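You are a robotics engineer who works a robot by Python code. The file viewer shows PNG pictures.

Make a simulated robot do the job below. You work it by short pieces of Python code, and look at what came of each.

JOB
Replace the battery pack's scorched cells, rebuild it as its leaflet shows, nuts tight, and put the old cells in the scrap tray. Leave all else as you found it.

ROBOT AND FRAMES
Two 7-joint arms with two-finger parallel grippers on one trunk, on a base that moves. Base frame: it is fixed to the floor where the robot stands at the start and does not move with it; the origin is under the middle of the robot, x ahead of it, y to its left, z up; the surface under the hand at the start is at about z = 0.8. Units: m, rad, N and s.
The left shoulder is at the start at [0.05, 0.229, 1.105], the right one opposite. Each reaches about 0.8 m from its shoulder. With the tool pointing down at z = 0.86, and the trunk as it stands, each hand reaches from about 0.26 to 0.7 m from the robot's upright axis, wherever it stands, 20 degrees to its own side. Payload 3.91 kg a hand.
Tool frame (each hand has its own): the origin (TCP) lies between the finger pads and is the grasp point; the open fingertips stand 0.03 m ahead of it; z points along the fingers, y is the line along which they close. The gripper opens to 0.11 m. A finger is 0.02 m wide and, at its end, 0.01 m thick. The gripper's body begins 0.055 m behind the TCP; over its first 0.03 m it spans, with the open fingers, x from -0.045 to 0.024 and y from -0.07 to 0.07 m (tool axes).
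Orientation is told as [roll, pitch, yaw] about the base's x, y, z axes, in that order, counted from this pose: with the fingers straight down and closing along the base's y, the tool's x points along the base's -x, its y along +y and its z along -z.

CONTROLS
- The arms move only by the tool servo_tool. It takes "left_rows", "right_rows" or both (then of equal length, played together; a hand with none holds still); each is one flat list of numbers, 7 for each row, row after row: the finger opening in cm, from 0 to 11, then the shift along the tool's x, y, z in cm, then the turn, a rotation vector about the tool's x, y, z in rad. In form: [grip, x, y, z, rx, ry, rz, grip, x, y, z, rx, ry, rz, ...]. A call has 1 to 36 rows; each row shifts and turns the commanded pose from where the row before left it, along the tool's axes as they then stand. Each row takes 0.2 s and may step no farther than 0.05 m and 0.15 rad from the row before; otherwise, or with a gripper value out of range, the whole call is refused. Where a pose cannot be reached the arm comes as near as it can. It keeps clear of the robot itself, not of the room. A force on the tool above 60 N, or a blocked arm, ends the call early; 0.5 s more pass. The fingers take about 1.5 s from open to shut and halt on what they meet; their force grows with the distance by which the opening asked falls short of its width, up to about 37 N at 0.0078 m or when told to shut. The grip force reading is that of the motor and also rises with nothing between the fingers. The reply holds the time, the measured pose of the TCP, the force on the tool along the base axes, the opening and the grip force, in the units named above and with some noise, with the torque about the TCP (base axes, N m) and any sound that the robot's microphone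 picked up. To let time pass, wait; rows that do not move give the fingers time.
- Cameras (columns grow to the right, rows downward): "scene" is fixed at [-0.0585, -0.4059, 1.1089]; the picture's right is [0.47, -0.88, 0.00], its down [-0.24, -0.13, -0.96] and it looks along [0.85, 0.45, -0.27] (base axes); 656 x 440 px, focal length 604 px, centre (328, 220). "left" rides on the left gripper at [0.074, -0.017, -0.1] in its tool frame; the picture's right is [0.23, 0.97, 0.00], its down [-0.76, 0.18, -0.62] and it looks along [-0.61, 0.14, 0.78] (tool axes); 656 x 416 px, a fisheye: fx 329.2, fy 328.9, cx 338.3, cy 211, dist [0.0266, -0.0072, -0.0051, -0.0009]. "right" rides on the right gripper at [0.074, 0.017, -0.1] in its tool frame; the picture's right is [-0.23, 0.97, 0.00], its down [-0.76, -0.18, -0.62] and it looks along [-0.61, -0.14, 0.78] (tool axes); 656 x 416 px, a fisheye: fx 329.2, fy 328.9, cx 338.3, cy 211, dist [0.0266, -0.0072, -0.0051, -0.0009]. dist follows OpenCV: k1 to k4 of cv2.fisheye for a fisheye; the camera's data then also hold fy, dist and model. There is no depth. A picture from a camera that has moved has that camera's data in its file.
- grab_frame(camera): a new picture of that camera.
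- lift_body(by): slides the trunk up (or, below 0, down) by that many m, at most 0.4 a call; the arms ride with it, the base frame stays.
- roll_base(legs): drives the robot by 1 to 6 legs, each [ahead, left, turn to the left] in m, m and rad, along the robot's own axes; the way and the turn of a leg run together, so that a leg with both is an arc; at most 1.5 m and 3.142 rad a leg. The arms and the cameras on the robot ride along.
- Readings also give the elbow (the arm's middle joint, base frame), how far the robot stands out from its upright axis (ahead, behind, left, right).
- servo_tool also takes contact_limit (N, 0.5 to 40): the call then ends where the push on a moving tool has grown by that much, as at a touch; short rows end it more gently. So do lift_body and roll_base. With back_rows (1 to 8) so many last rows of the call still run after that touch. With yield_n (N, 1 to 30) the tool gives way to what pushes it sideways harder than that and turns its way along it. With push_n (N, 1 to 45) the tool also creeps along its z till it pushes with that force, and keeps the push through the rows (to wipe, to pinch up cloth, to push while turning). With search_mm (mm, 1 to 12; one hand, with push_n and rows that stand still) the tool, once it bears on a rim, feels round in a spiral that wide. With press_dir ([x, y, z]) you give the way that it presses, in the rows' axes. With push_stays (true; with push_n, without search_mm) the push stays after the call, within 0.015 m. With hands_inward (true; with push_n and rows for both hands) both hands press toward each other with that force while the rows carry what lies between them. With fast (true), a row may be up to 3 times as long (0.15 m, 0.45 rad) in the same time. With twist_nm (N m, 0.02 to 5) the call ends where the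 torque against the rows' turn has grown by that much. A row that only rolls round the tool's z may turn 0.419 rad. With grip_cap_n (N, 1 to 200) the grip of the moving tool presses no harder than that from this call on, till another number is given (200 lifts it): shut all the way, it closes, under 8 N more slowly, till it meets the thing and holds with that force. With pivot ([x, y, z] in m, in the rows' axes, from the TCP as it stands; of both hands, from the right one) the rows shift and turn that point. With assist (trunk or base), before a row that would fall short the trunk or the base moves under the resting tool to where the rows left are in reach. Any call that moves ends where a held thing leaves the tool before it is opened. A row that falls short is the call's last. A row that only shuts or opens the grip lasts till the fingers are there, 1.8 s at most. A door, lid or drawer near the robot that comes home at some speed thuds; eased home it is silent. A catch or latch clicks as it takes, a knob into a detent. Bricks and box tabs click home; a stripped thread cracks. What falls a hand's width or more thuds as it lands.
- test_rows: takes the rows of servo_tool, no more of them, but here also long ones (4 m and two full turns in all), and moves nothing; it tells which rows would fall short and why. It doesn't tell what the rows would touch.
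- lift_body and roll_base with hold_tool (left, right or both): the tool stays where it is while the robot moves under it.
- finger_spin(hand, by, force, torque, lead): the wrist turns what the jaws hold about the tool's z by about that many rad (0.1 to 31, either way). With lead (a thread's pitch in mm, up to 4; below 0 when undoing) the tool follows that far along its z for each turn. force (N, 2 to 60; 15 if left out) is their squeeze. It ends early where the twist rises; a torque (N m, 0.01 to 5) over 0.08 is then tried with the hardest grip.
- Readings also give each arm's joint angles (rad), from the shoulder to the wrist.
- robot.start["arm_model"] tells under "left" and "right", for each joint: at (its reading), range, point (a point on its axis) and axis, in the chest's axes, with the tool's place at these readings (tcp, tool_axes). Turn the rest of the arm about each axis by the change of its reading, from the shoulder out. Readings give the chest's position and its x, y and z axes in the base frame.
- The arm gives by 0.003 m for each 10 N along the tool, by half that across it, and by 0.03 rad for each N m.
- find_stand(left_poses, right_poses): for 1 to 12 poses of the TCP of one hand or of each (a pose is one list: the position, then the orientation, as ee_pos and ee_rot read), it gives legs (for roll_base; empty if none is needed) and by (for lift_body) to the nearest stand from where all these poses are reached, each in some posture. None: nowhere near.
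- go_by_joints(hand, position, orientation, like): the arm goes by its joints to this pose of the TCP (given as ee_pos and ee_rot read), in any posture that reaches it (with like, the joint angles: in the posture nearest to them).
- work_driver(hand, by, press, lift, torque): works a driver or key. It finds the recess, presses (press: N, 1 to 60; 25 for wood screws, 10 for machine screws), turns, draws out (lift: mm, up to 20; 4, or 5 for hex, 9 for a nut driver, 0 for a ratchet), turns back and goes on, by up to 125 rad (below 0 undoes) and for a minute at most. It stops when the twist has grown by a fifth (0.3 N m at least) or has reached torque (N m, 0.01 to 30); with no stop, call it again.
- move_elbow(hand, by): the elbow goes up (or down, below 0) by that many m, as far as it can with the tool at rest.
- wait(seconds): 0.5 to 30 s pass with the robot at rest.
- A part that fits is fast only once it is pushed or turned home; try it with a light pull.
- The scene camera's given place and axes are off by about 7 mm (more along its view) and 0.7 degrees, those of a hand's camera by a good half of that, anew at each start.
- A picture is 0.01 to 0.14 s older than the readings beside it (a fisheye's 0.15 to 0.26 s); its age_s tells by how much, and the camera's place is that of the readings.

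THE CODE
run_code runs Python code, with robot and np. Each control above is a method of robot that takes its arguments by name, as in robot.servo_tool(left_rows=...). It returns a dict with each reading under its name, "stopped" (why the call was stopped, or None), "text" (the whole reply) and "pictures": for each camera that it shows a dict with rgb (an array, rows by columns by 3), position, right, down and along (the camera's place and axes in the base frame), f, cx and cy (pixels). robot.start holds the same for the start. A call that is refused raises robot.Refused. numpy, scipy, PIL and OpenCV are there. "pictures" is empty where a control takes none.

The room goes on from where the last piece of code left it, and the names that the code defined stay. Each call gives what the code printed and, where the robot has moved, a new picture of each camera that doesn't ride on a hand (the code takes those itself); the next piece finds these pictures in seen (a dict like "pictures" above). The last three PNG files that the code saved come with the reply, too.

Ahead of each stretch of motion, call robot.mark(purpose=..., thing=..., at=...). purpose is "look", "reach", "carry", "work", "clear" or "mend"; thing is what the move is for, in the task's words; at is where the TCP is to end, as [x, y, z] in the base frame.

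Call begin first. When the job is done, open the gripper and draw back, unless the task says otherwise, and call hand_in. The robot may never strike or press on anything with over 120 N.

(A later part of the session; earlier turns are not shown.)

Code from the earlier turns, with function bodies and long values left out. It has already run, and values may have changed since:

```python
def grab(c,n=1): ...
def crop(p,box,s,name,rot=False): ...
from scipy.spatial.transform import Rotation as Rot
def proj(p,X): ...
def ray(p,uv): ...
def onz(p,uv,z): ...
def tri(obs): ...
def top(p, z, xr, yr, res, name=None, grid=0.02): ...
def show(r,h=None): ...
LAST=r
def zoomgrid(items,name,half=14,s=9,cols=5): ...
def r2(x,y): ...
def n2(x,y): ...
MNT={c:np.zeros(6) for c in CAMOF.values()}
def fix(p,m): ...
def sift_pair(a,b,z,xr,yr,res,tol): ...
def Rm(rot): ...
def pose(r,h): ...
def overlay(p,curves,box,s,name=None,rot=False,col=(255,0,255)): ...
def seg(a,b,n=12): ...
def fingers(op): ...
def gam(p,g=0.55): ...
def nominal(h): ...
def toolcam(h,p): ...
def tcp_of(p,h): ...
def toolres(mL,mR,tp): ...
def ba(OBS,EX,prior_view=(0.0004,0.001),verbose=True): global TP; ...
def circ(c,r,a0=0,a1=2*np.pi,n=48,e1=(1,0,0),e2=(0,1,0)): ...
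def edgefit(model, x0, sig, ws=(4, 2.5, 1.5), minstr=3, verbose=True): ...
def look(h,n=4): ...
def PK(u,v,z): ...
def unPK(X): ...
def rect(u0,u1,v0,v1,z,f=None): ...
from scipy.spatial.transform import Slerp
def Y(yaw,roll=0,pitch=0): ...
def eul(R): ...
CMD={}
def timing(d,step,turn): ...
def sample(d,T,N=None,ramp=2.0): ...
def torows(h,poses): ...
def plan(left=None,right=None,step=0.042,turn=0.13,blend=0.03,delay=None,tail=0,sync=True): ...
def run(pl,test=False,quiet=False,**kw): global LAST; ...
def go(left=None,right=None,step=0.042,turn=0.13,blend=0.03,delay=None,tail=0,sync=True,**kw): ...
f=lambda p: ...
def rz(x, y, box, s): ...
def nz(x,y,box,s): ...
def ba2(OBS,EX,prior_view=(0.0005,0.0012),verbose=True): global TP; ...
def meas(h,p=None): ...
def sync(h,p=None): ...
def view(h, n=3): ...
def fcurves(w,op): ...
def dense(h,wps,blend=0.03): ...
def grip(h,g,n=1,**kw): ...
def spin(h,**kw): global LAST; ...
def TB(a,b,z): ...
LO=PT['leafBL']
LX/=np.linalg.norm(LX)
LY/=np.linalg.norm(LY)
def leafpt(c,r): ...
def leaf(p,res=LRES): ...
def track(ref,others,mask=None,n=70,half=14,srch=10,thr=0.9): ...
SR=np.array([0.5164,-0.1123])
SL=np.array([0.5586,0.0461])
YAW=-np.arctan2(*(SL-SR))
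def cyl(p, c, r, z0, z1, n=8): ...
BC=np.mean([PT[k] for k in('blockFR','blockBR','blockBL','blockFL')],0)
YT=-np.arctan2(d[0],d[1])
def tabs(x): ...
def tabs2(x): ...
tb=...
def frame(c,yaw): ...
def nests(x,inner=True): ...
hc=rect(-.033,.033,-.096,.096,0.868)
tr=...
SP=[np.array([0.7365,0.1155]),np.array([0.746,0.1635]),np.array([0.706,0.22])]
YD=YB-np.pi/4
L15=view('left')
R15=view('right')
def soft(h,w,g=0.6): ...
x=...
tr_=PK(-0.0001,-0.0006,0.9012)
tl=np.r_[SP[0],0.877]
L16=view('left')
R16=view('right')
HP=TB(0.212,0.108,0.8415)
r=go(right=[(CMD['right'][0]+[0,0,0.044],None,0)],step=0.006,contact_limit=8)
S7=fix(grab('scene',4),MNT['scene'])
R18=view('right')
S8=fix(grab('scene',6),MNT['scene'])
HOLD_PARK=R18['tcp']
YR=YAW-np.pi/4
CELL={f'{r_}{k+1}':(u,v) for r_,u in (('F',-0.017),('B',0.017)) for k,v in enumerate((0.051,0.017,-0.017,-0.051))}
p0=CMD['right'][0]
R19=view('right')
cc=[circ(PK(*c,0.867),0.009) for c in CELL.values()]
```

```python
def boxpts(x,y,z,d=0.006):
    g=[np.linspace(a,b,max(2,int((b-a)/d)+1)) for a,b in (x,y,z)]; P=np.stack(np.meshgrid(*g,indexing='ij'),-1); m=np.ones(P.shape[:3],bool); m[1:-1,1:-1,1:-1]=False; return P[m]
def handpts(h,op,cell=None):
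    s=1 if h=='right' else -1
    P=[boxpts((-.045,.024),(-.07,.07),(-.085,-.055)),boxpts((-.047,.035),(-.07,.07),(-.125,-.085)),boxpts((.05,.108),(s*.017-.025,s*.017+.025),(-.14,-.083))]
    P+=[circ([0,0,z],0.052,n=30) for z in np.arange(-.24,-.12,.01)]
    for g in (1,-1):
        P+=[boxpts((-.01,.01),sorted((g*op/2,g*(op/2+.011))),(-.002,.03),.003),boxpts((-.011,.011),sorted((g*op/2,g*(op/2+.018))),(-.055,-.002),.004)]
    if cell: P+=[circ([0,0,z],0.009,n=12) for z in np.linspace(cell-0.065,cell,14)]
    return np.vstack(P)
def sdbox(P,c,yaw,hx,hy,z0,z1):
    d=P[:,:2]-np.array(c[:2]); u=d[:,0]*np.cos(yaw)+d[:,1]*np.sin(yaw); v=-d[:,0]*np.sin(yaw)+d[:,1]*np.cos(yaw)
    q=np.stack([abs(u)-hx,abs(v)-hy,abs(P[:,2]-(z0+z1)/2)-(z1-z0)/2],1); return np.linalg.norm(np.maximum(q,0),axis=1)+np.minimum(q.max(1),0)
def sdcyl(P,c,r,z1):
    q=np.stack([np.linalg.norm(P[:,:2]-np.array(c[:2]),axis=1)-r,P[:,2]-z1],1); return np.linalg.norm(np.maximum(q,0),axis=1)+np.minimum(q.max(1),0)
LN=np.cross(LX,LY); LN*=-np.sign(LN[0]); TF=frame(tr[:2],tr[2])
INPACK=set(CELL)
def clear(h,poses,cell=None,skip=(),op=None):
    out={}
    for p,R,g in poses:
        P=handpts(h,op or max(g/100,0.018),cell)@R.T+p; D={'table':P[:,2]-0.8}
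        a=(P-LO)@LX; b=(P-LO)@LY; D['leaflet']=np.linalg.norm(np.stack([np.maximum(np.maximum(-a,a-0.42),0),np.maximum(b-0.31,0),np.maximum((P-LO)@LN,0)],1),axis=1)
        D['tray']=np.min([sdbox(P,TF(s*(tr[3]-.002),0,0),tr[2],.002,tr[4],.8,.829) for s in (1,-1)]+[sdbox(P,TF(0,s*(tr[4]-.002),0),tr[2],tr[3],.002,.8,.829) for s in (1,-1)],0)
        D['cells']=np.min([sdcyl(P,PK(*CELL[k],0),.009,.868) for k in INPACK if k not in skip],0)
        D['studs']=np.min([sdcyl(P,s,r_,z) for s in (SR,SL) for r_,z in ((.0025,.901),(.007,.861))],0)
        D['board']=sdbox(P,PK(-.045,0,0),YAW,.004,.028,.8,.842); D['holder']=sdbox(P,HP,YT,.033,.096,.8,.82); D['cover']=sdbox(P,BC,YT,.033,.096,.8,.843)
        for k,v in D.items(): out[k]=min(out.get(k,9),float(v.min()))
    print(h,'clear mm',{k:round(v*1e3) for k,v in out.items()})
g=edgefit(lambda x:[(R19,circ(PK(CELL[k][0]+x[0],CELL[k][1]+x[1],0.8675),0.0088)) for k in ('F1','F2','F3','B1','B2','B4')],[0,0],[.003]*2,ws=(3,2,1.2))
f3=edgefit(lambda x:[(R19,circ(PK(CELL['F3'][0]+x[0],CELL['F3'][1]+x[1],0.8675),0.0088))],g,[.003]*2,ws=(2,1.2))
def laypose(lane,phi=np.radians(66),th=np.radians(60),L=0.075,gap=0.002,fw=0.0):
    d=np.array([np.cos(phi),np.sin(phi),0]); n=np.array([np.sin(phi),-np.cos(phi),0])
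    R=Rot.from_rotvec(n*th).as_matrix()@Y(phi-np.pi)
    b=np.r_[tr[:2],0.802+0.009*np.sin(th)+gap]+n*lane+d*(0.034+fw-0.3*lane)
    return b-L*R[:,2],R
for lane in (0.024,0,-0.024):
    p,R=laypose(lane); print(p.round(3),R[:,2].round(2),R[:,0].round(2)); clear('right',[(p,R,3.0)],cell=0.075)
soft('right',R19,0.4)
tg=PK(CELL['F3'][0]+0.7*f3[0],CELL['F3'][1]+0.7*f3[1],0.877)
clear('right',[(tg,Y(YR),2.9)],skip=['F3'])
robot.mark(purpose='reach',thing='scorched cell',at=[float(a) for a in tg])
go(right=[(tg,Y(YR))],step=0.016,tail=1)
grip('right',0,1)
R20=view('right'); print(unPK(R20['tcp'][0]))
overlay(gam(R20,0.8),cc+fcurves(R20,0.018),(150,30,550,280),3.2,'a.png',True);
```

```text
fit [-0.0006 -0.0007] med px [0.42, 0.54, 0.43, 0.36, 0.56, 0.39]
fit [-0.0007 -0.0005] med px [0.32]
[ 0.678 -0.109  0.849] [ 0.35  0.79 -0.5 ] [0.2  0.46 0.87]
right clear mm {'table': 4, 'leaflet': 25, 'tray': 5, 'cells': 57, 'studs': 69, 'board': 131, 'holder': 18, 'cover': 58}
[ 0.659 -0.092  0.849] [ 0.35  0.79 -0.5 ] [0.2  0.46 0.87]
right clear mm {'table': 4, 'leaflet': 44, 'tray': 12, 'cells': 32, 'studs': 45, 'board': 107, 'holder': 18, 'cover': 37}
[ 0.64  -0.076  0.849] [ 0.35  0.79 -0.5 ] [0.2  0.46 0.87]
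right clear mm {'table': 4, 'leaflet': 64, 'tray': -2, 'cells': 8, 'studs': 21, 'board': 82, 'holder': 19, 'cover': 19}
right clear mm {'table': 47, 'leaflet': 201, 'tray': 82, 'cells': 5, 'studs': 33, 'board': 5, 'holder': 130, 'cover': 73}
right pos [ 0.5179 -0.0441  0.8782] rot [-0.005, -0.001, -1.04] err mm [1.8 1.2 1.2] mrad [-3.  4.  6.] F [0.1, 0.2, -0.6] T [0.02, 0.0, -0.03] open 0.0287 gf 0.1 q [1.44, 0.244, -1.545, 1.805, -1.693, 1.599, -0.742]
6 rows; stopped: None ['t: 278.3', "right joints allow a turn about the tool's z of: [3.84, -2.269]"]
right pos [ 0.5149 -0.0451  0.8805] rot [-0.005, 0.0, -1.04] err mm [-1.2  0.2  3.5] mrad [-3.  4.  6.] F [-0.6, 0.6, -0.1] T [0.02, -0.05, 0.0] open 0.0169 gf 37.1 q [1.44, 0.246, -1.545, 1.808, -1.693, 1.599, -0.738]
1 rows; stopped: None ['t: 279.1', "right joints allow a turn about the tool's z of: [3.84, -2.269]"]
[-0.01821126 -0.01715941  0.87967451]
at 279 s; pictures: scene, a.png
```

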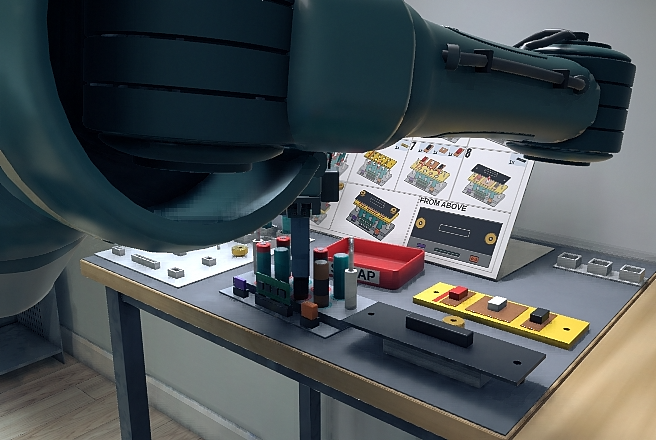

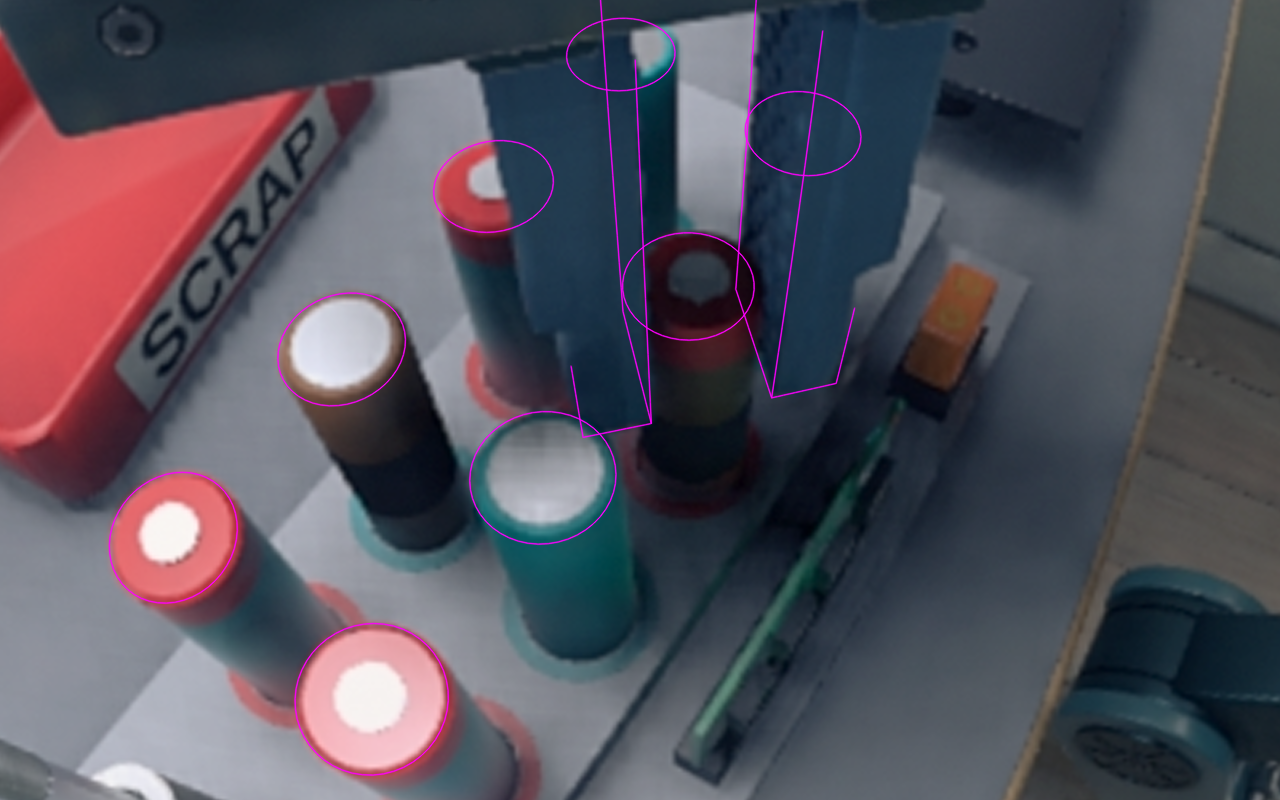

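```python
def to_tray(k,lane,phi,th,L,fw=0.0,test=False):
    p,R=laypose(lane,np.radians(phi),np.radians(th),L,fw=fw); p0,R0_=CMD['right']
    Rm_=Slerp([0,1],Rot.from_matrix([R0_,R]))(0.85).as_matrix()
    up=np.r_[p0[:2],0.8+L+0.098]
    pl=plan(right=[(up,None,0),(np.r_[p[:2]+[-0.012,0.004],0.94],Rm_,0),(p+[0,0,0.008],R,0)],blend=0.022)
    clear('right',pl['right'][:-1],cell=L,skip=[k]); run(pl,test=True)
    return pl,p,R
soft('right',R20,0.5)
L=0.077; p,R=laypose(0.024,L=L)
robot.mark(purpose='carry',thing='scorched cell',at=[float(a) for a in p])
r=go(right=[(CMD['right'][0]+[0,0,0.018],None,0)],step=0.006,contact_limit=15)
pl,p,R=to_tray('F3',0.024,66,60,L)
R21=view('right')
overlay(gam(R21,0.8),cc+fcurves(R21,0.018),(150,30,550,280),3.2,'a.png',True);
```

```text
right pos [ 0.5154 -0.045   0.8965] rot [-0.005, 0.0, -1.04] err mm [-0.4  0.2  0.2] mrad [-1.  2.  3.] F [-0.4, 0.7, 0.2] T [-0.02, 0.01, 0.0] open 0.0169 gf 37.6 q [1.468, 0.246, -1.517, 1.813, -1.658, 1.627, -0.735]
5 rows; stopped: None ['t: 280.6', "right joints allow a turn about the tool's z of: [3.84, -2.269]"]
right clear mm {'table': 21, 'leaflet': 36, 'tray': 8, 'cells': 10, 'studs': 46, 'board': 14, 'holder': 37, 'cover': 65}
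every row is in reach
at 281 s; pictures: scene, a.png
```

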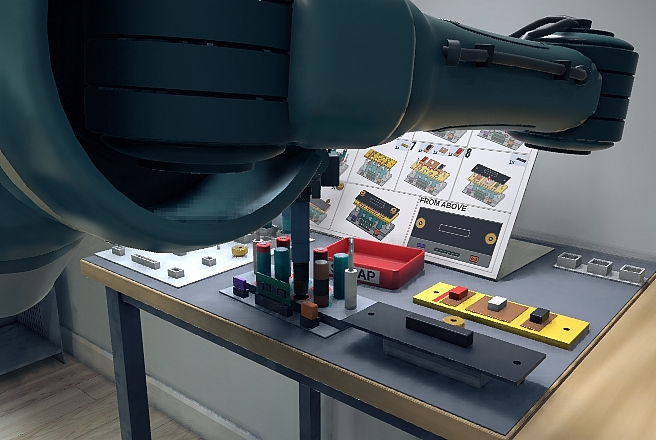

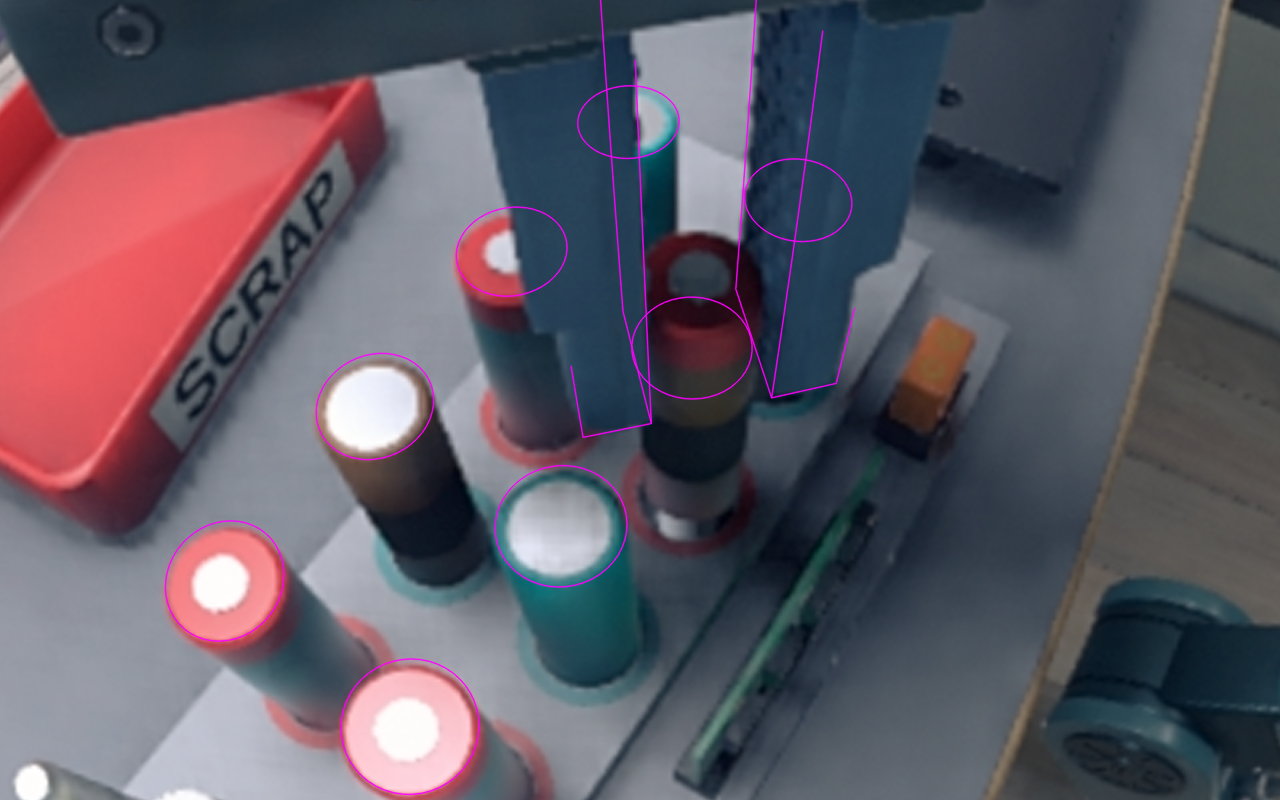

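```python
INPACK.discard('F3')
run(pl)
go(right=[(p-[0,0,0.003],R,0)],step=0.004,contact_limit=2.5)
R22=view('right'); S9=fix(grab('scene',4),MNT['scene'])
overlay(gam(S9,0.8),[],(210,150,560,360),3.7,'a.png')
overlay(gam(R22,0.8),[],(0,0,656,416),2,'b.png',True);
```

```text
right pos [ 0.6794 -0.1087  0.8576] rot [-0.002, 1.047, -1.992] err mm [ 1.8  1.5 -0.7] mrad [ 0.  1. -1.] F [-0.3, 0.4, -0.6] T [-0.03, -0.01, -0.01] open 0.0169 gf 37.1 q [0.929, 0.515, -1.047, 1.415, -1.393, 0.831, -0.897]
15 rows; stopped: None ['t: 283.9', "right joints allow a turn about the tool's z of: [5.236, -2.094]"]
right pos [ 0.6774 -0.1087  0.8486] rot [0.002, 1.05, -1.988] err mm [-0.2  1.5  1.3] mrad [ 2. -2. -0.] F [1.4, -0.9, 1.2] T [0.08, -0.07, -0.02] open 0.0169 gf 37.0 q [0.911, 0.511, -1.047, 1.407, -1.391, 0.819, -0.92]
5 rows; stopped: None ['t: 285.1', "right joints allow a turn about the tool's z of: [5.236, -2.094]"]
at 285 s; pictures: scene, a.png, b.png
```

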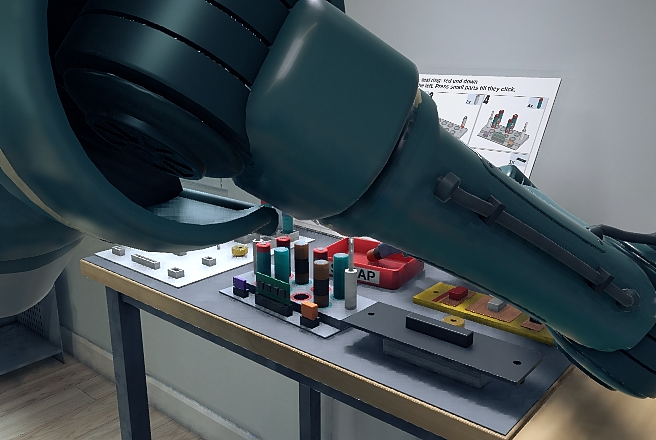

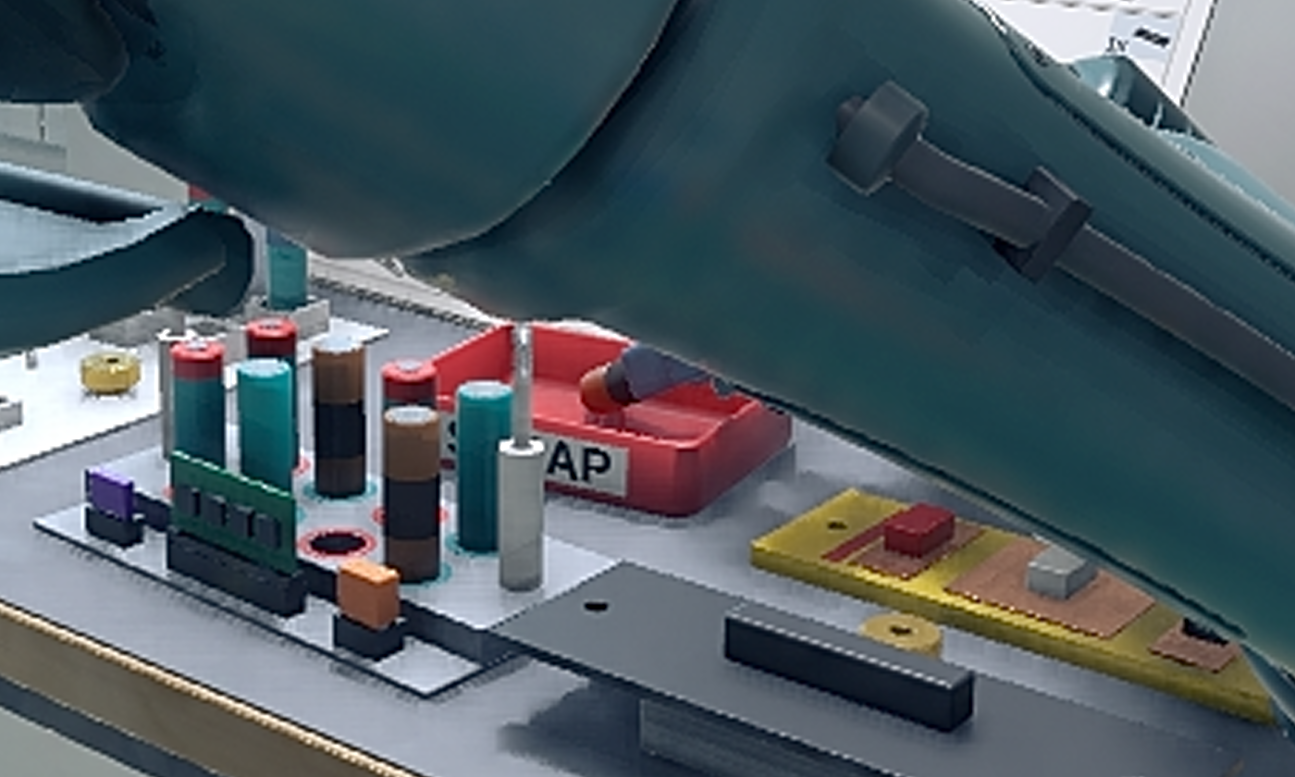

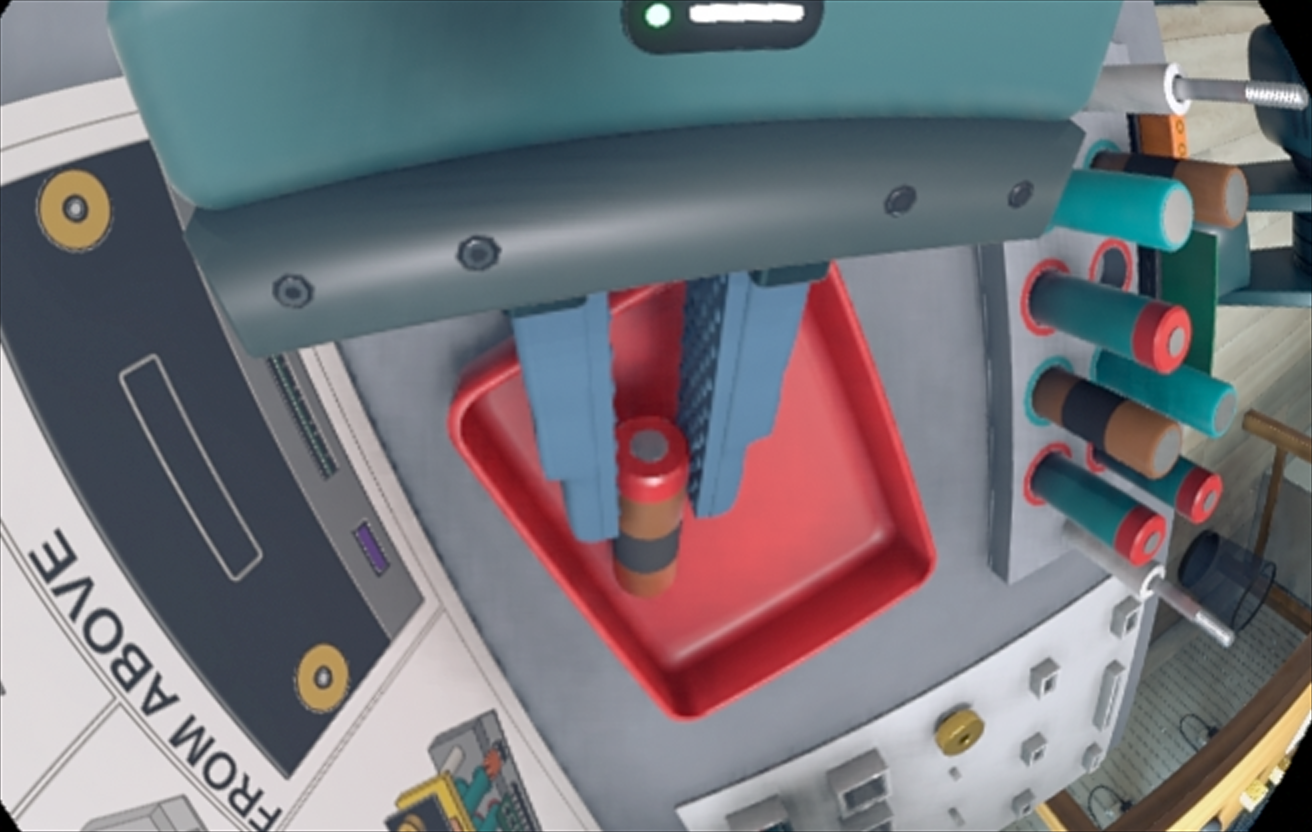

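```python
print(LAST['right_elbow'])
robot.mark(purpose='clear',thing='scorched cell',at=[float(a) for a in CMD['right'][0]])
grip('right',2.9,2,quiet=True)
R23=view('right')
def from_tray(k,yaw,zh=0.918):
    p0,R0_=CMD['right']; Rt=Y(yaw); sl=Slerp([0,1],Rot.from_matrix([R0_,Rt])); c=PK(*CELL[k],zh)
    pl=plan(right=[(p0+[-0.012,0,0.06],sl(0.15).as_matrix(),2.9),(np.r_[c[:2]+[0.02,0.002],0.965],sl(0.9).as_matrix()),(c,Rt)],blend=0.025,tail=2)
    clear('right',pl['right'][1:]); return pl
pl=from_tray('F4',YR)
robot.mark(purpose='reach',thing='scorched cell',at=[float(a) for a in PK(*CELL['F4'],0.878)])
run(pl); print(LAST['right_elbow'])
R24=view('right'); print(unPK(R24['tcp'][0]))
def cellfit(w,ks,z=0.8675):
    return edgefit(lambda x:[(w,circ(PK(CELL[k][0]+x[0],CELL[k][1]+x[1],z),0.0088)) for k in ks],[0,0],[.003]*2,ws=(3,2,1.2))
g=cellfit(R24,['F2','F4','B2','B3']); f=cellfit(R24,['F4'])
overlay(gam(R23,0.8),[],(150,30,550,280),2.5,'a.png',True)
overlay(gam(R24,0.8),cc+fcurves(R24,0.029),(0,0,656,416),2,'b.png',True);
```

```text
[0.3391, -0.3963, 0.9408]
right clear mm {'table': 58, 'leaflet': 48, 'tray': 34, 'cells': 21, 'studs': 21, 'board': 53, 'holder': 57, 'cover': 60}
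right pos [ 0.508  -0.075   0.9162] rot [0.0, 0.002, -1.048] err mm [ 0.1  3.  -1.8] mrad [ 2.  1. -2.] F [0.2, 0.6, 0.4] T [0.01, -0.01, -0.07] open 0.0287 gf 0.0 q [1.471, 0.349, -1.456, 1.902, -1.634, 1.676, -0.747]
15 rows; stopped: None ['t: 289.1', "right joints allow a turn about the tool's z of: [3.665, -2.269]"]
[0.4235, -0.3617, 1.0749]
[-0.01774771 -0.04930764  0.91641282]
fit [-0.001   0.0004] med px [0.19, 0.42, 0.56, 0.24]
fit [-0.0012  0.0012] med px [0.38]
at 289 s; pictures: scene, a.png, b.png
```

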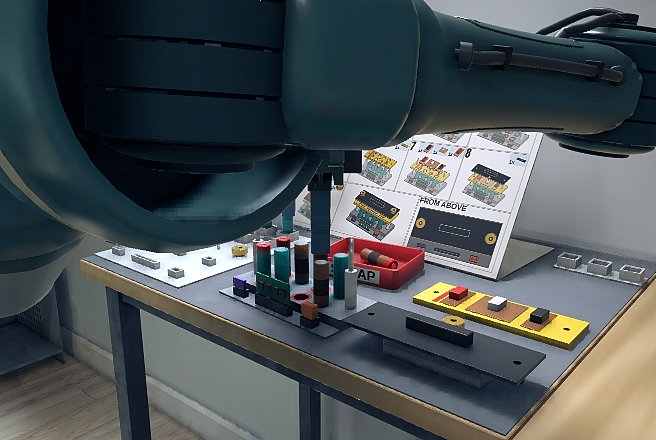

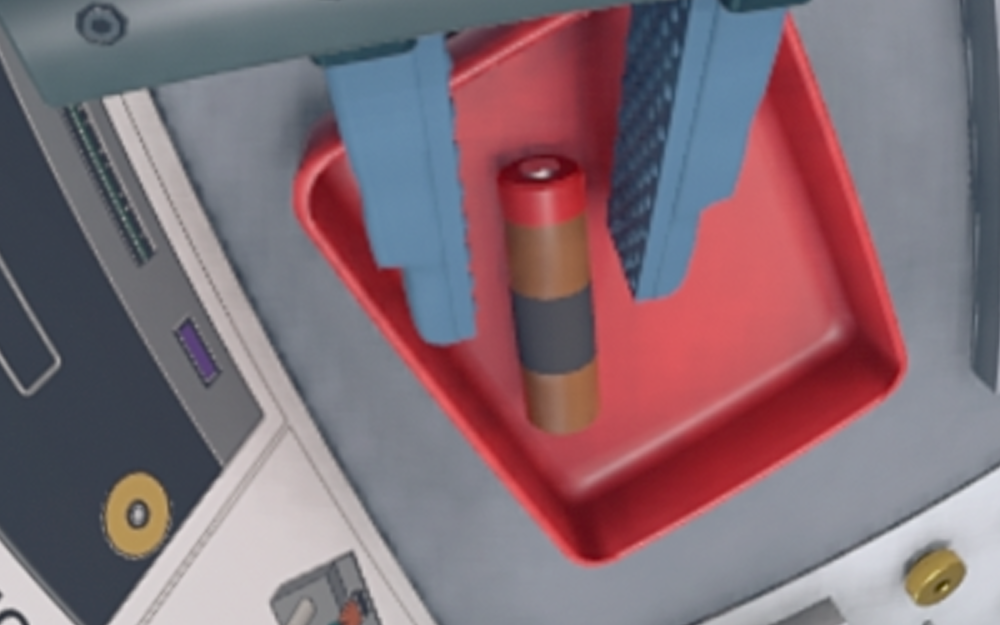

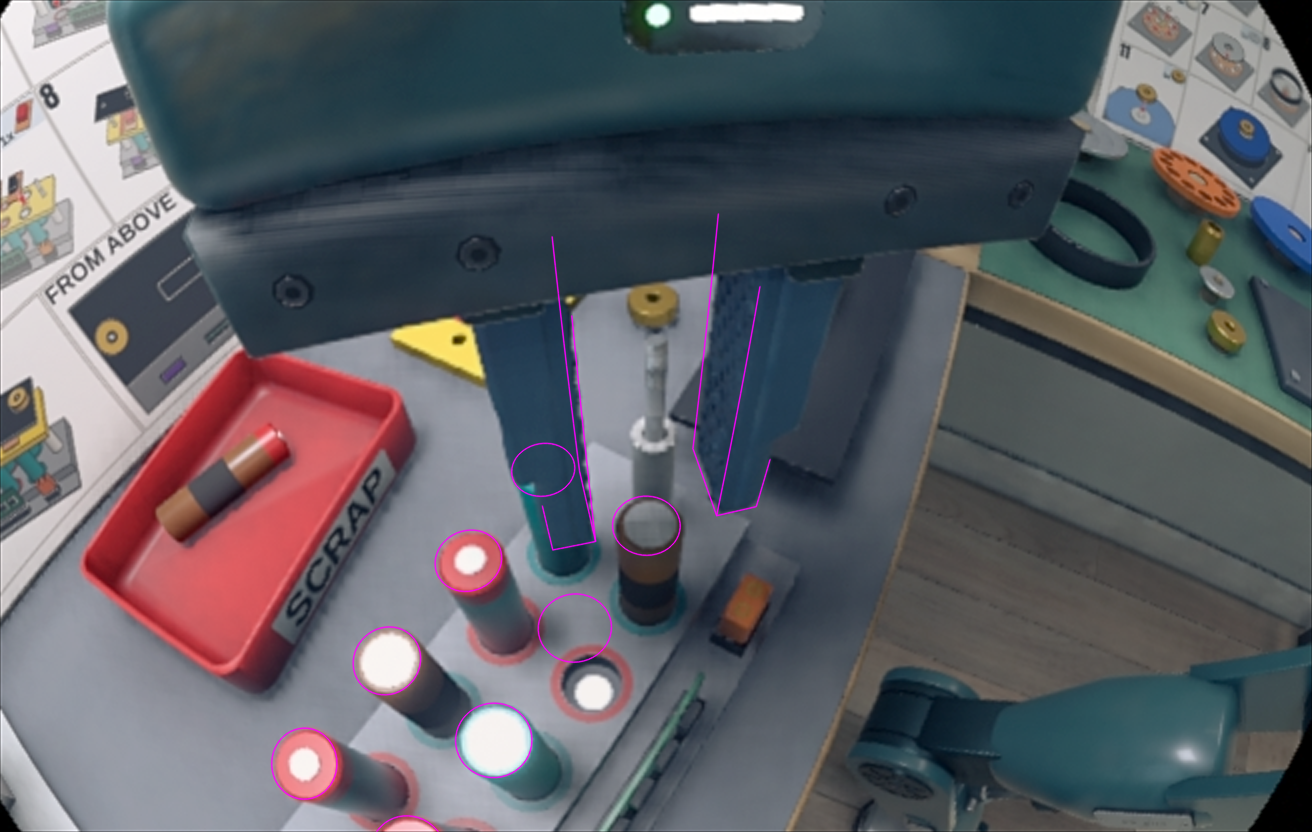

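```python
def pull(k,w,f,yaw):
    soft('right',w,0.5)
    tg=PK(CELL[k][0]+0.8*f[0],CELL[k][1]+0.8*f[1],0.8775)
    clear('right',[(tg,Y(yaw),2.9)],skip=[k])
    robot.mark(purpose='reach',thing='scorched cell',at=[float(a) for a in tg])
    go(right=[(tg,Y(yaw))],step=0.016)
    grip('right',0,1)
    w=view('right'); print(unPK(w['tcp'][0])); soft('right',w,0.4)
    return w
R25=pull('F4',R24,f,YR)
L=R25['tcp'][0][2]-0.8025; p,R=laypose(0.0,L=L)
robot.mark(purpose='carry',thing='scorched cell',at=[float(a) for a in p])
r=go(right=[(CMD['right'][0]+[0,0,0.016],None,0)],step=0.008,contact_limit=15)
pl,p,R=to_tray('F4',0.0,68,58,L)
```

```text
right clear mm {'table': 47, 'leaflet': 202, 'tray': 89, 'cells': 6, 'studs': 19, 'board': 26, 'holder': 109, 'cover': 41}
right pos [ 0.5073 -0.0776  0.8765] rot [0.0, 0.002, -1.048] err mm [ 0.  -0.8 -1. ] mrad [ 2.  1. -2.] F [0.7, -1.2, -0.1] T [0.03, -0.01, -0.02] open 0.0287 gf 0.0 q [1.408, 0.356, -1.513, 1.895, -1.714, 1.618, -0.759]
5 rows; stopped: None ['t: 290.4', "right joints allow a turn about the tool's z of: [3.84, -2.269]"]
right pos [ 0.5072 -0.0776  0.8765] rot [-0.001, 0.002, -1.049] err mm [-0.1 -0.8 -1. ] mrad [ 1.  2. -3.] F [-1.1, 0.5, -0.1] T [-0.05, 0.01, 0.03] open 0.0171 gf 36.5 q [1.408, 0.356, -1.513, 1.895, -1.714, 1.618, -0.759]
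1 rows; stopped: None ['t: 291.2', "right joints allow a turn about the tool's z of: [3.84, -2.269]"]
[-0.01762024 -0.05094677  0.87650296]
right pos [ 0.5079 -0.0764  0.8926] rot [-0.001, 0.004, -1.049] err mm [ 0.6  0.8 -0.5] mrad [ 2.  2. -2.] F [-0.7, -0.6, -0.7] T [-0.01, -0.02, -0.02] open 0.0171 gf 36.7 q [1.433, 0.353, -1.489, 1.902, -1.681, 1.642, -0.75]
4 rows; stopped: None ['t: 292.5', "right joints allow a turn about the tool's z of: [3.84, -2.269]"]
right clear mm {'table': 21, 'leaflet': 53, 'tray': 24, 'cells': 9, 'studs': 20, 'board': 23, 'holder': 41, 'cover': 52}
every row is in reach
at 293 s; pictures: scene
```

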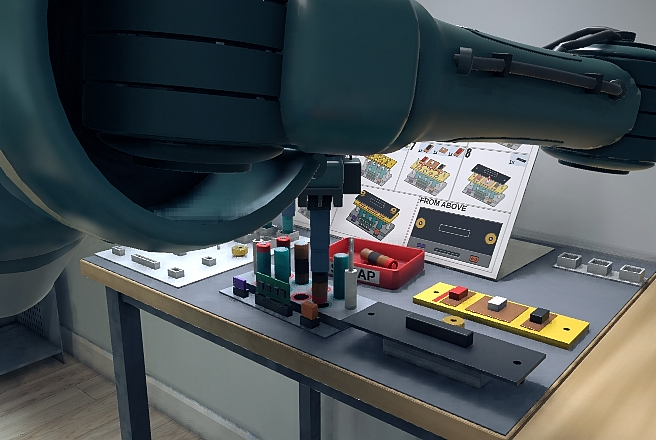

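```python
e1,e2=onz(R24,r2(170,522),0.811),onz(R24,r2(278,437),0.811); print(e1,e2,p+L*R[:,2],p)
n_=np.array([np.sin(np.radians(68)),-np.cos(np.radians(68)),0]); gap=min((e1-p)@n_,(e2-p)@n_); print(gap); assert gap>0.0195
INPACK.discard('F4')
run(pl)
go(right=[(p-[0,0,0.0025],R,0)],step=0.005,contact_limit=2.5)
robot.mark(purpose='clear',thing='scorched cell',at=[float(a) for a in CMD['right'][0]])
grip('right',2.9,2,quiet=True)
R26=view('right')
pl=from_tray('B2',YR)
robot.mark(purpose='reach',thing='scorched cell',at=[float(a) for a in PK(*CELL['B2'],0.878)])
run(pl)
R27=view('right'); print(unPK(R27['tcp'][0]))
g=cellfit(R27,['F1','B1','B2','B3']); f=cellfit(R27,['B2'])
overlay(gam(R26,0.8),[],(150,30,550,280),2.5,'a.png',True)
overlay(gam(R27,0.8),cc+fcurves(R27,0.029),(0,0,656,416),2,'b.png',True);
```

```text
[ 0.70580555 -0.04299393  0.811     ] [ 0.67918785 -0.09858937  0.811     ] [ 0.68459205 -0.03247382  0.81163243] [ 0.66108246 -0.09066208  0.85084802]
0.019756638367434045
right pos [ 0.6613 -0.0894  0.8594] rot [0.009, 1.014, -1.947] err mm [0.2 1.3 0.6] mrad [-0. -5.  0.] F [0.1, 0.1, -0.8] T [-0.04, 0.02, 0.03] open 0.0171 gf 37.2 q [0.949, 0.52, -1.093, 1.492, -1.452, 0.831, -0.808]
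15 rows; stopped: None ['t: 296.0', "right joints allow a turn about the tool's z of: [5.236, -2.094]"]
right pos [ 0.661  -0.0898  0.8488] rot [0.009, 1.016, -1.946] err mm [-0.1  0.9  0.5] mrad [ 2. -6.  1.] F [0.8, -0.3, 1.0] T [0.03, -0.02, 0.0] open 0.0171 gf 36.8 q [0.93, 0.513, -1.094, 1.477, -1.447, 0.82, -0.838]
4 rows; stopped: None ['t: 297.0', "right joints allow a turn about the tool's z of: [5.236, -2.094]"]
right clear mm {'table': 58, 'leaflet': 66, 'tray': 31, 'cells': 21, 'studs': 46, 'board': 57, 'holder': 62, 'cover': 60}
right pos [ 0.5562 -0.0182  0.9196] rot [0.006, -0.001, -1.045] err mm [-2.1  2.8  1.6] mrad [ 2. -6.  1.] F [-0.2, 0.0, 0.3] T [0.01, 0.04, 0.01] open 0.029 gf 0.1 q [1.517, 0.127, -1.487, 1.6, -1.627, 1.644, -0.827]
15 rows; stopped: None ['t: 301.1', "right joints allow a turn about the tool's z of: [3.84, -2.094]"]
[0.01446868 0.01884951 0.91976918]
fit [-0.0011  0.0013] med px [0.32, 0.25, 0.27, 0.36]
fit [ 0.    -0.001] med px [0.22]
at 301 s; pictures: scene, a.png, b.png
```

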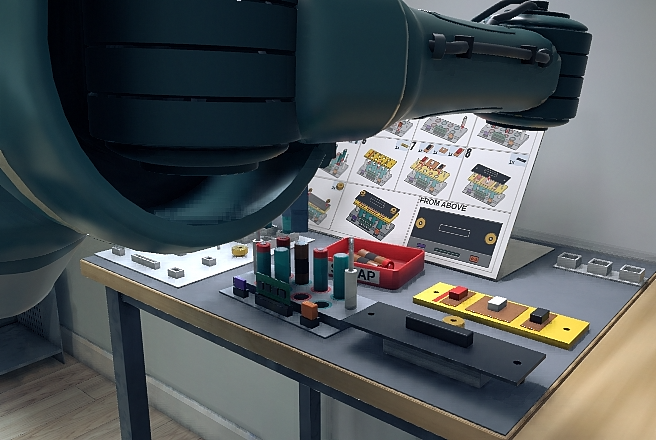

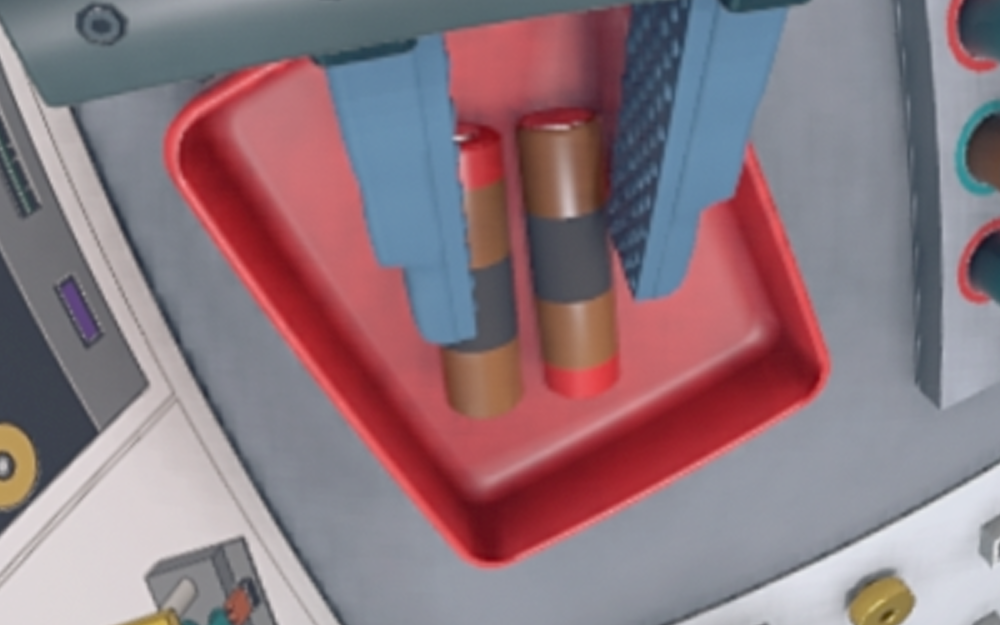

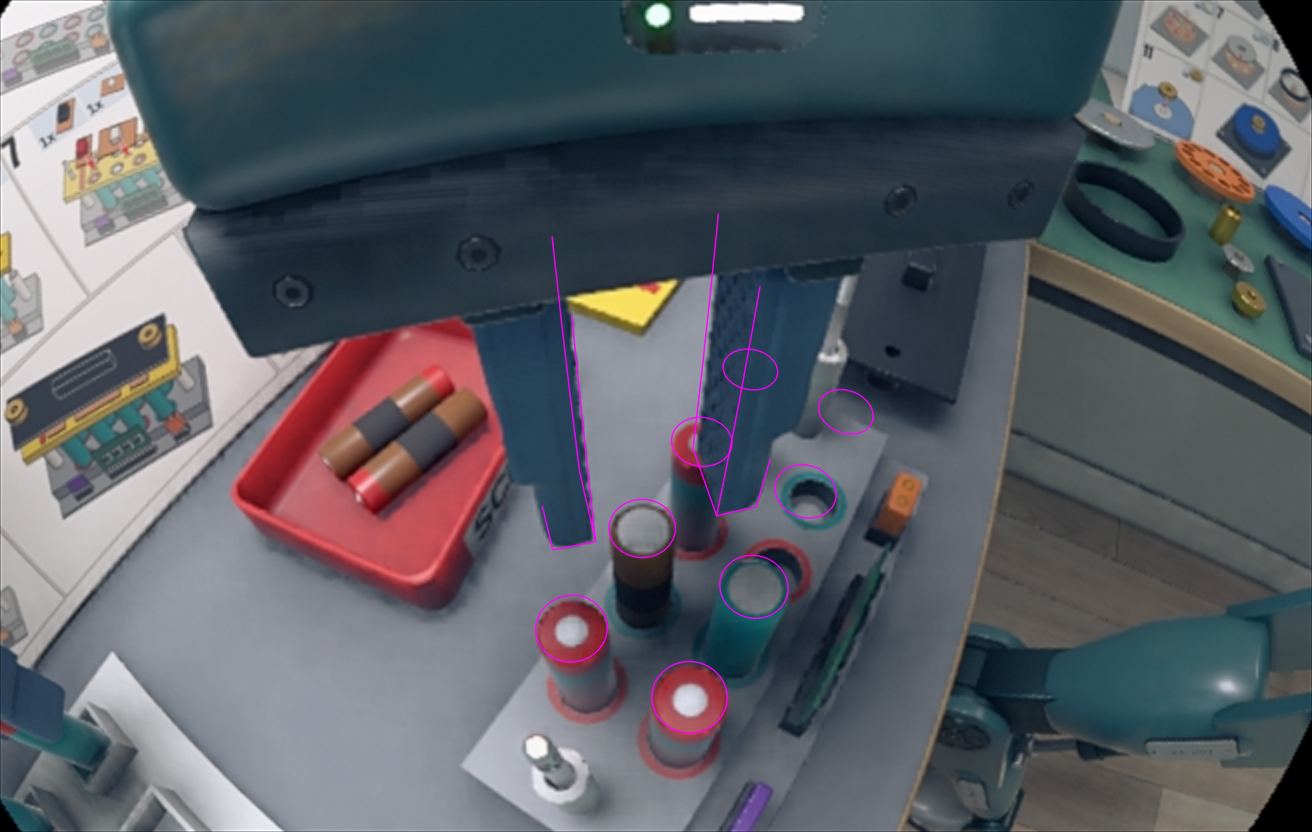

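```python
R28=pull('B2',R27,[-0.0004,-0.0006],YR)
L=R28['tcp'][0][2]-0.8025; p,R=laypose(-0.023,np.radians(74),np.radians(54),L=L)
robot.mark(purpose='carry',thing='scorched cell',at=[float(a) for a in p])
r=go(right=[(CMD['right'][0]+[0,0,0.016],None,0)],step=0.008,contact_limit=15)
e1,e2=onz(R27,r2(365,495),0.811),onz(R27,r2(472,402),0.811); print(e1,e2)
for lane,phi,th,fw in ((-0.023,74,54,0),(-0.023,70,54,0.004),(-0.025,72,50,0.004)):
    p,R=laypose(lane,np.radians(phi),np.radians(th),L,fw=fw); n_=np.array([np.sin(np.radians(phi)),-np.cos(np.radians(phi)),0]); print(lane,phi,th,(e1-p)@n_,(e2-p)@n_,p+L*R[:,2]); clear('right',[(p,R,2.9)],cell=L,skip=['B2'])
```

```text
right clear mm {'table': 47, 'leaflet': 171, 'tray': 43, 'cells': 5, 'studs': 35, 'board': 33, 'holder': 130, 'cover': 102}
right pos [ 0.56   -0.022   0.8768] rot [-0.002, 0.001, -1.043] err mm [ 2.1 -0.6 -0.7] mrad [-0.  2.  3.] F [-0.2, -0.6, 0.0] T [0.04, 0.0, 0.02] open 0.029 gf 0.1 q [1.452, 0.133, -1.545, 1.58, -1.686, 1.585, -0.852]
5 rows; stopped: None ['t: 302.4', "right joints allow a turn about the tool's z of: [4.014, -2.094]"]
right pos [ 0.5599 -0.022   0.8768] rot [-0.002, 0.001, -1.043] err mm [ 2.  -0.6 -0.7] mrad [-0.  2.  3.] F [-0.2, -1.0, -0.1] T [0.05, 0.01, -0.01] open 0.0171 gf 37.0 q [1.452, 0.133, -1.545, 1.58, -1.686, 1.585, -0.852]
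1 rows; stopped: None ['t: 303.2', "right joints allow a turn about the tool's z of: [4.014, -2.094]"]
[0.01900731 0.01601596 0.87655964]
right pos [ 0.5577 -0.0224  0.8917] rot [-0.002, 0.001, -1.043] err mm [-1.  -0.5 -1.4] mrad [0. 1. 2.] F [0.5, 0.1, 0.1] T [0.02, -0.03, 0.0] open 0.0171 gf 36.9 q [1.477, 0.134, -1.525, 1.59, -1.663, 1.607, -0.845]
4 rows; stopped: None ['t: 304.4', "right joints allow a turn about the tool's z of: [3.84, -2.094]"]
[ 0.67583357 -0.03017622  0.811     ] [ 0.65342904 -0.08673203  0.811     ]
-0.023 74 54 0.017501474047840145 0.011553746419816557 [ 0.66101997 -0.01834281  0.81128115]
right clear mm {'table': 4, 'leaflet': 57, 'tray': 0, 'cells': 22, 'studs': 36, 'board': 98, 'holder': 33, 'cover': 39}
-0.023 70 54 0.015170480710075616 0.013460330629004154 [ 0.6655992  -0.01393941  0.81128115]
right clear mm {'table': 4, 'leaflet': 63, 'tray': 0, 'cells': 14, 'studs': 30, 'board': 90, 'holder': 34, 'cover': 37}
-0.025 72 50 0.01833191536196202 0.014500642599565168 [ 0.66213929 -0.01299957  0.8108944 ]
right clear mm {'table': 4, 'leaflet': 66, 'tray': 3, 'cells': 16, 'studs': 32, 'board': 92, 'holder': 44, 'cover': 46}
at 304 s; pictures: scene
```

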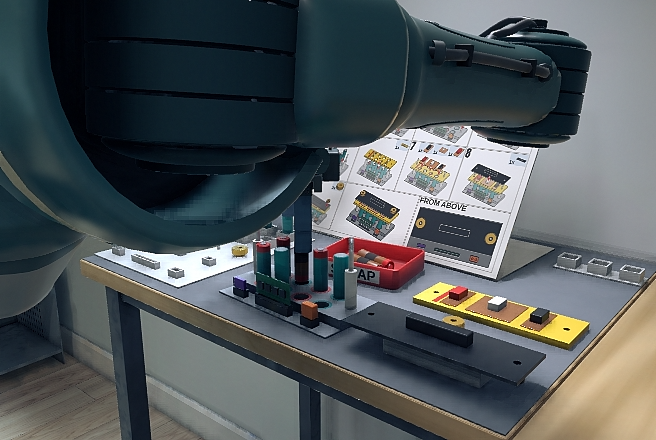

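```python
def laypose2(b,phi,th,L,gap=0.002):
    phi,th=np.radians(phi),np.radians(th); n=np.array([np.sin(phi),-np.cos(phi),0]); R=Rot.from_rotvec(n*th).as_matrix()@Y(phi-np.pi)
    return np.r_[b,0.802+0.009*np.sin(th)+gap]-L*R[:,2],R
print(TF(-tr[3]+.003,tr[4]-.003,0),TF(-tr[3]+.003,-tr[4]+.003,0))
p,R=laypose2([0.652,-0.015],79,47,L); clear('right',[(p,R,2.9)],cell=L,skip=['B2'])
p0,R0_=CMD['right']; Rm_=Slerp([0,1],Rot.from_matrix([R0_,R]))(0.85).as_matrix()
pl=plan(right=[(np.r_[p0[:2],0.8+L+0.098],None,0),(np.r_[p[:2]+[-0.004,0.002],0.945],Rm_,0),(p+[0,0,0.008],R,0)],blend=0.022)
clear('right',pl['right'],cell=L,skip=['B2']); run(pl,test=True)
```

```text
[ 6.27963544e-01 -5.54058346e-04  0.00000000e+00] [ 0.62267751 -0.12343856  0.        ]
right clear mm {'table': 4, 'leaflet': 64, 'tray': 4, 'cells': 26, 'studs': 38, 'board': 102, 'holder': 51, 'cover': 50}
right clear mm {'table': 12, 'leaflet': 68, 'tray': 6, 'cells': 7, 'studs': 40, 'board': 49, 'holder': 58, 'cover': 55}
every row is in reach
at 304 s; pictures: scene
```

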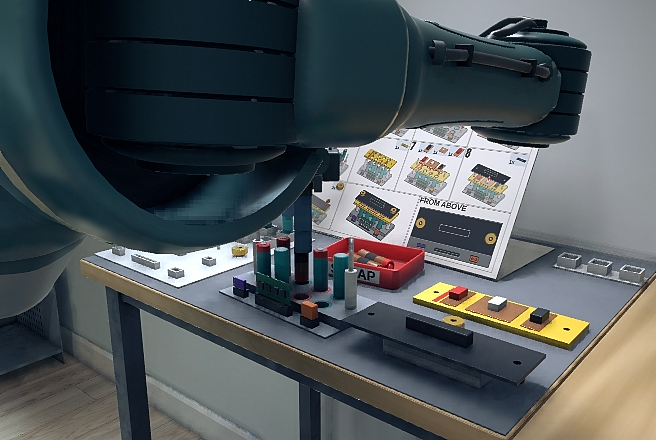

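```python
INPACK.discard('B2')
robot.mark(purpose='carry',thing='scorched cell',at=[float(a) for a in p])
run(pl)
go(right=[(p-[0,0,0.0025],R,0)],step=0.005,contact_limit=2.5)
robot.mark(purpose='clear',thing='scorched cell',at=[float(a) for a in CMD['right'][0]])
grip('right',2.7,2,quiet=True)
R29=view('right')
rg=edgefit(lambda x:[(p_,circ(PK(CELL[k][0]+x[0],CELL[k][1]+x[1],x[2]),r_)) for p_,k in ((R24,'F3'),(R27,'F4'),(R29,'F3'),(R29,'F4'),(R29,'B2')) for r_ in (x[3],x[4])],[0,0,0.814,0.0097,0.0125],[.002,.002,.003,.001,.001],ws=(2,1.5,1))
rings=lambda ks:[circ(PK(CELL[k][0]+rg[0],CELL[k][1]+rg[1],rg[2]),r_) for k in ks for r_ in rg[3:]]
overlay(gam(R29,0.8),rings(['F3','F4','B2']),(0,0,656,416),2,'a.png',True)
overlay(gam(R24,0.8),rings(['F3']),(330,45,390,105),12,'b.png',True);
```

```text
right pos [ 0.6404 -0.0663  0.8693] rot [0.004, 0.82, -1.762] err mm [-1.3  1.9  0.2] mrad [-1. -3. -2.] F [-0.1, -0.3, -0.4] T [-0.05, -0.02, 0.0] open 0.0171 gf 37.4 q [1.084, 0.456, -1.178, 1.484, -1.48, 1.047, -0.778]
13 rows; stopped: None ['t: 307.4', "right joints allow a turn about the tool's z of: [3.84, -2.094]"]
right pos [ 0.6424 -0.0665  0.8582] rot [0.004, 0.82, -1.76] err mm [ 0.7  1.7 -0.4] mrad [-1. -3. -0.] F [0.1, 0.2, -0.1] T [-0.03, 0.03, -0.03] open 0.0171 gf 37.4 q [1.066, 0.447, -1.183, 1.463, -1.484, 1.035, -0.803]
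4 rows; stopped: None ['t: 308.4', "right joints allow a turn about the tool's z of: [3.84, -2.094]"]
fit [-7.000e-04 -8.000e-04  8.121e-01  9.700e-03  1.300e-02] med px [0.14, 0.14, 0.2, 0.18, 0.34, 0.59, 0.64, 0.36, 0.32, 0.33]
at 310 s; pictures: scene, a.png, b.png
```

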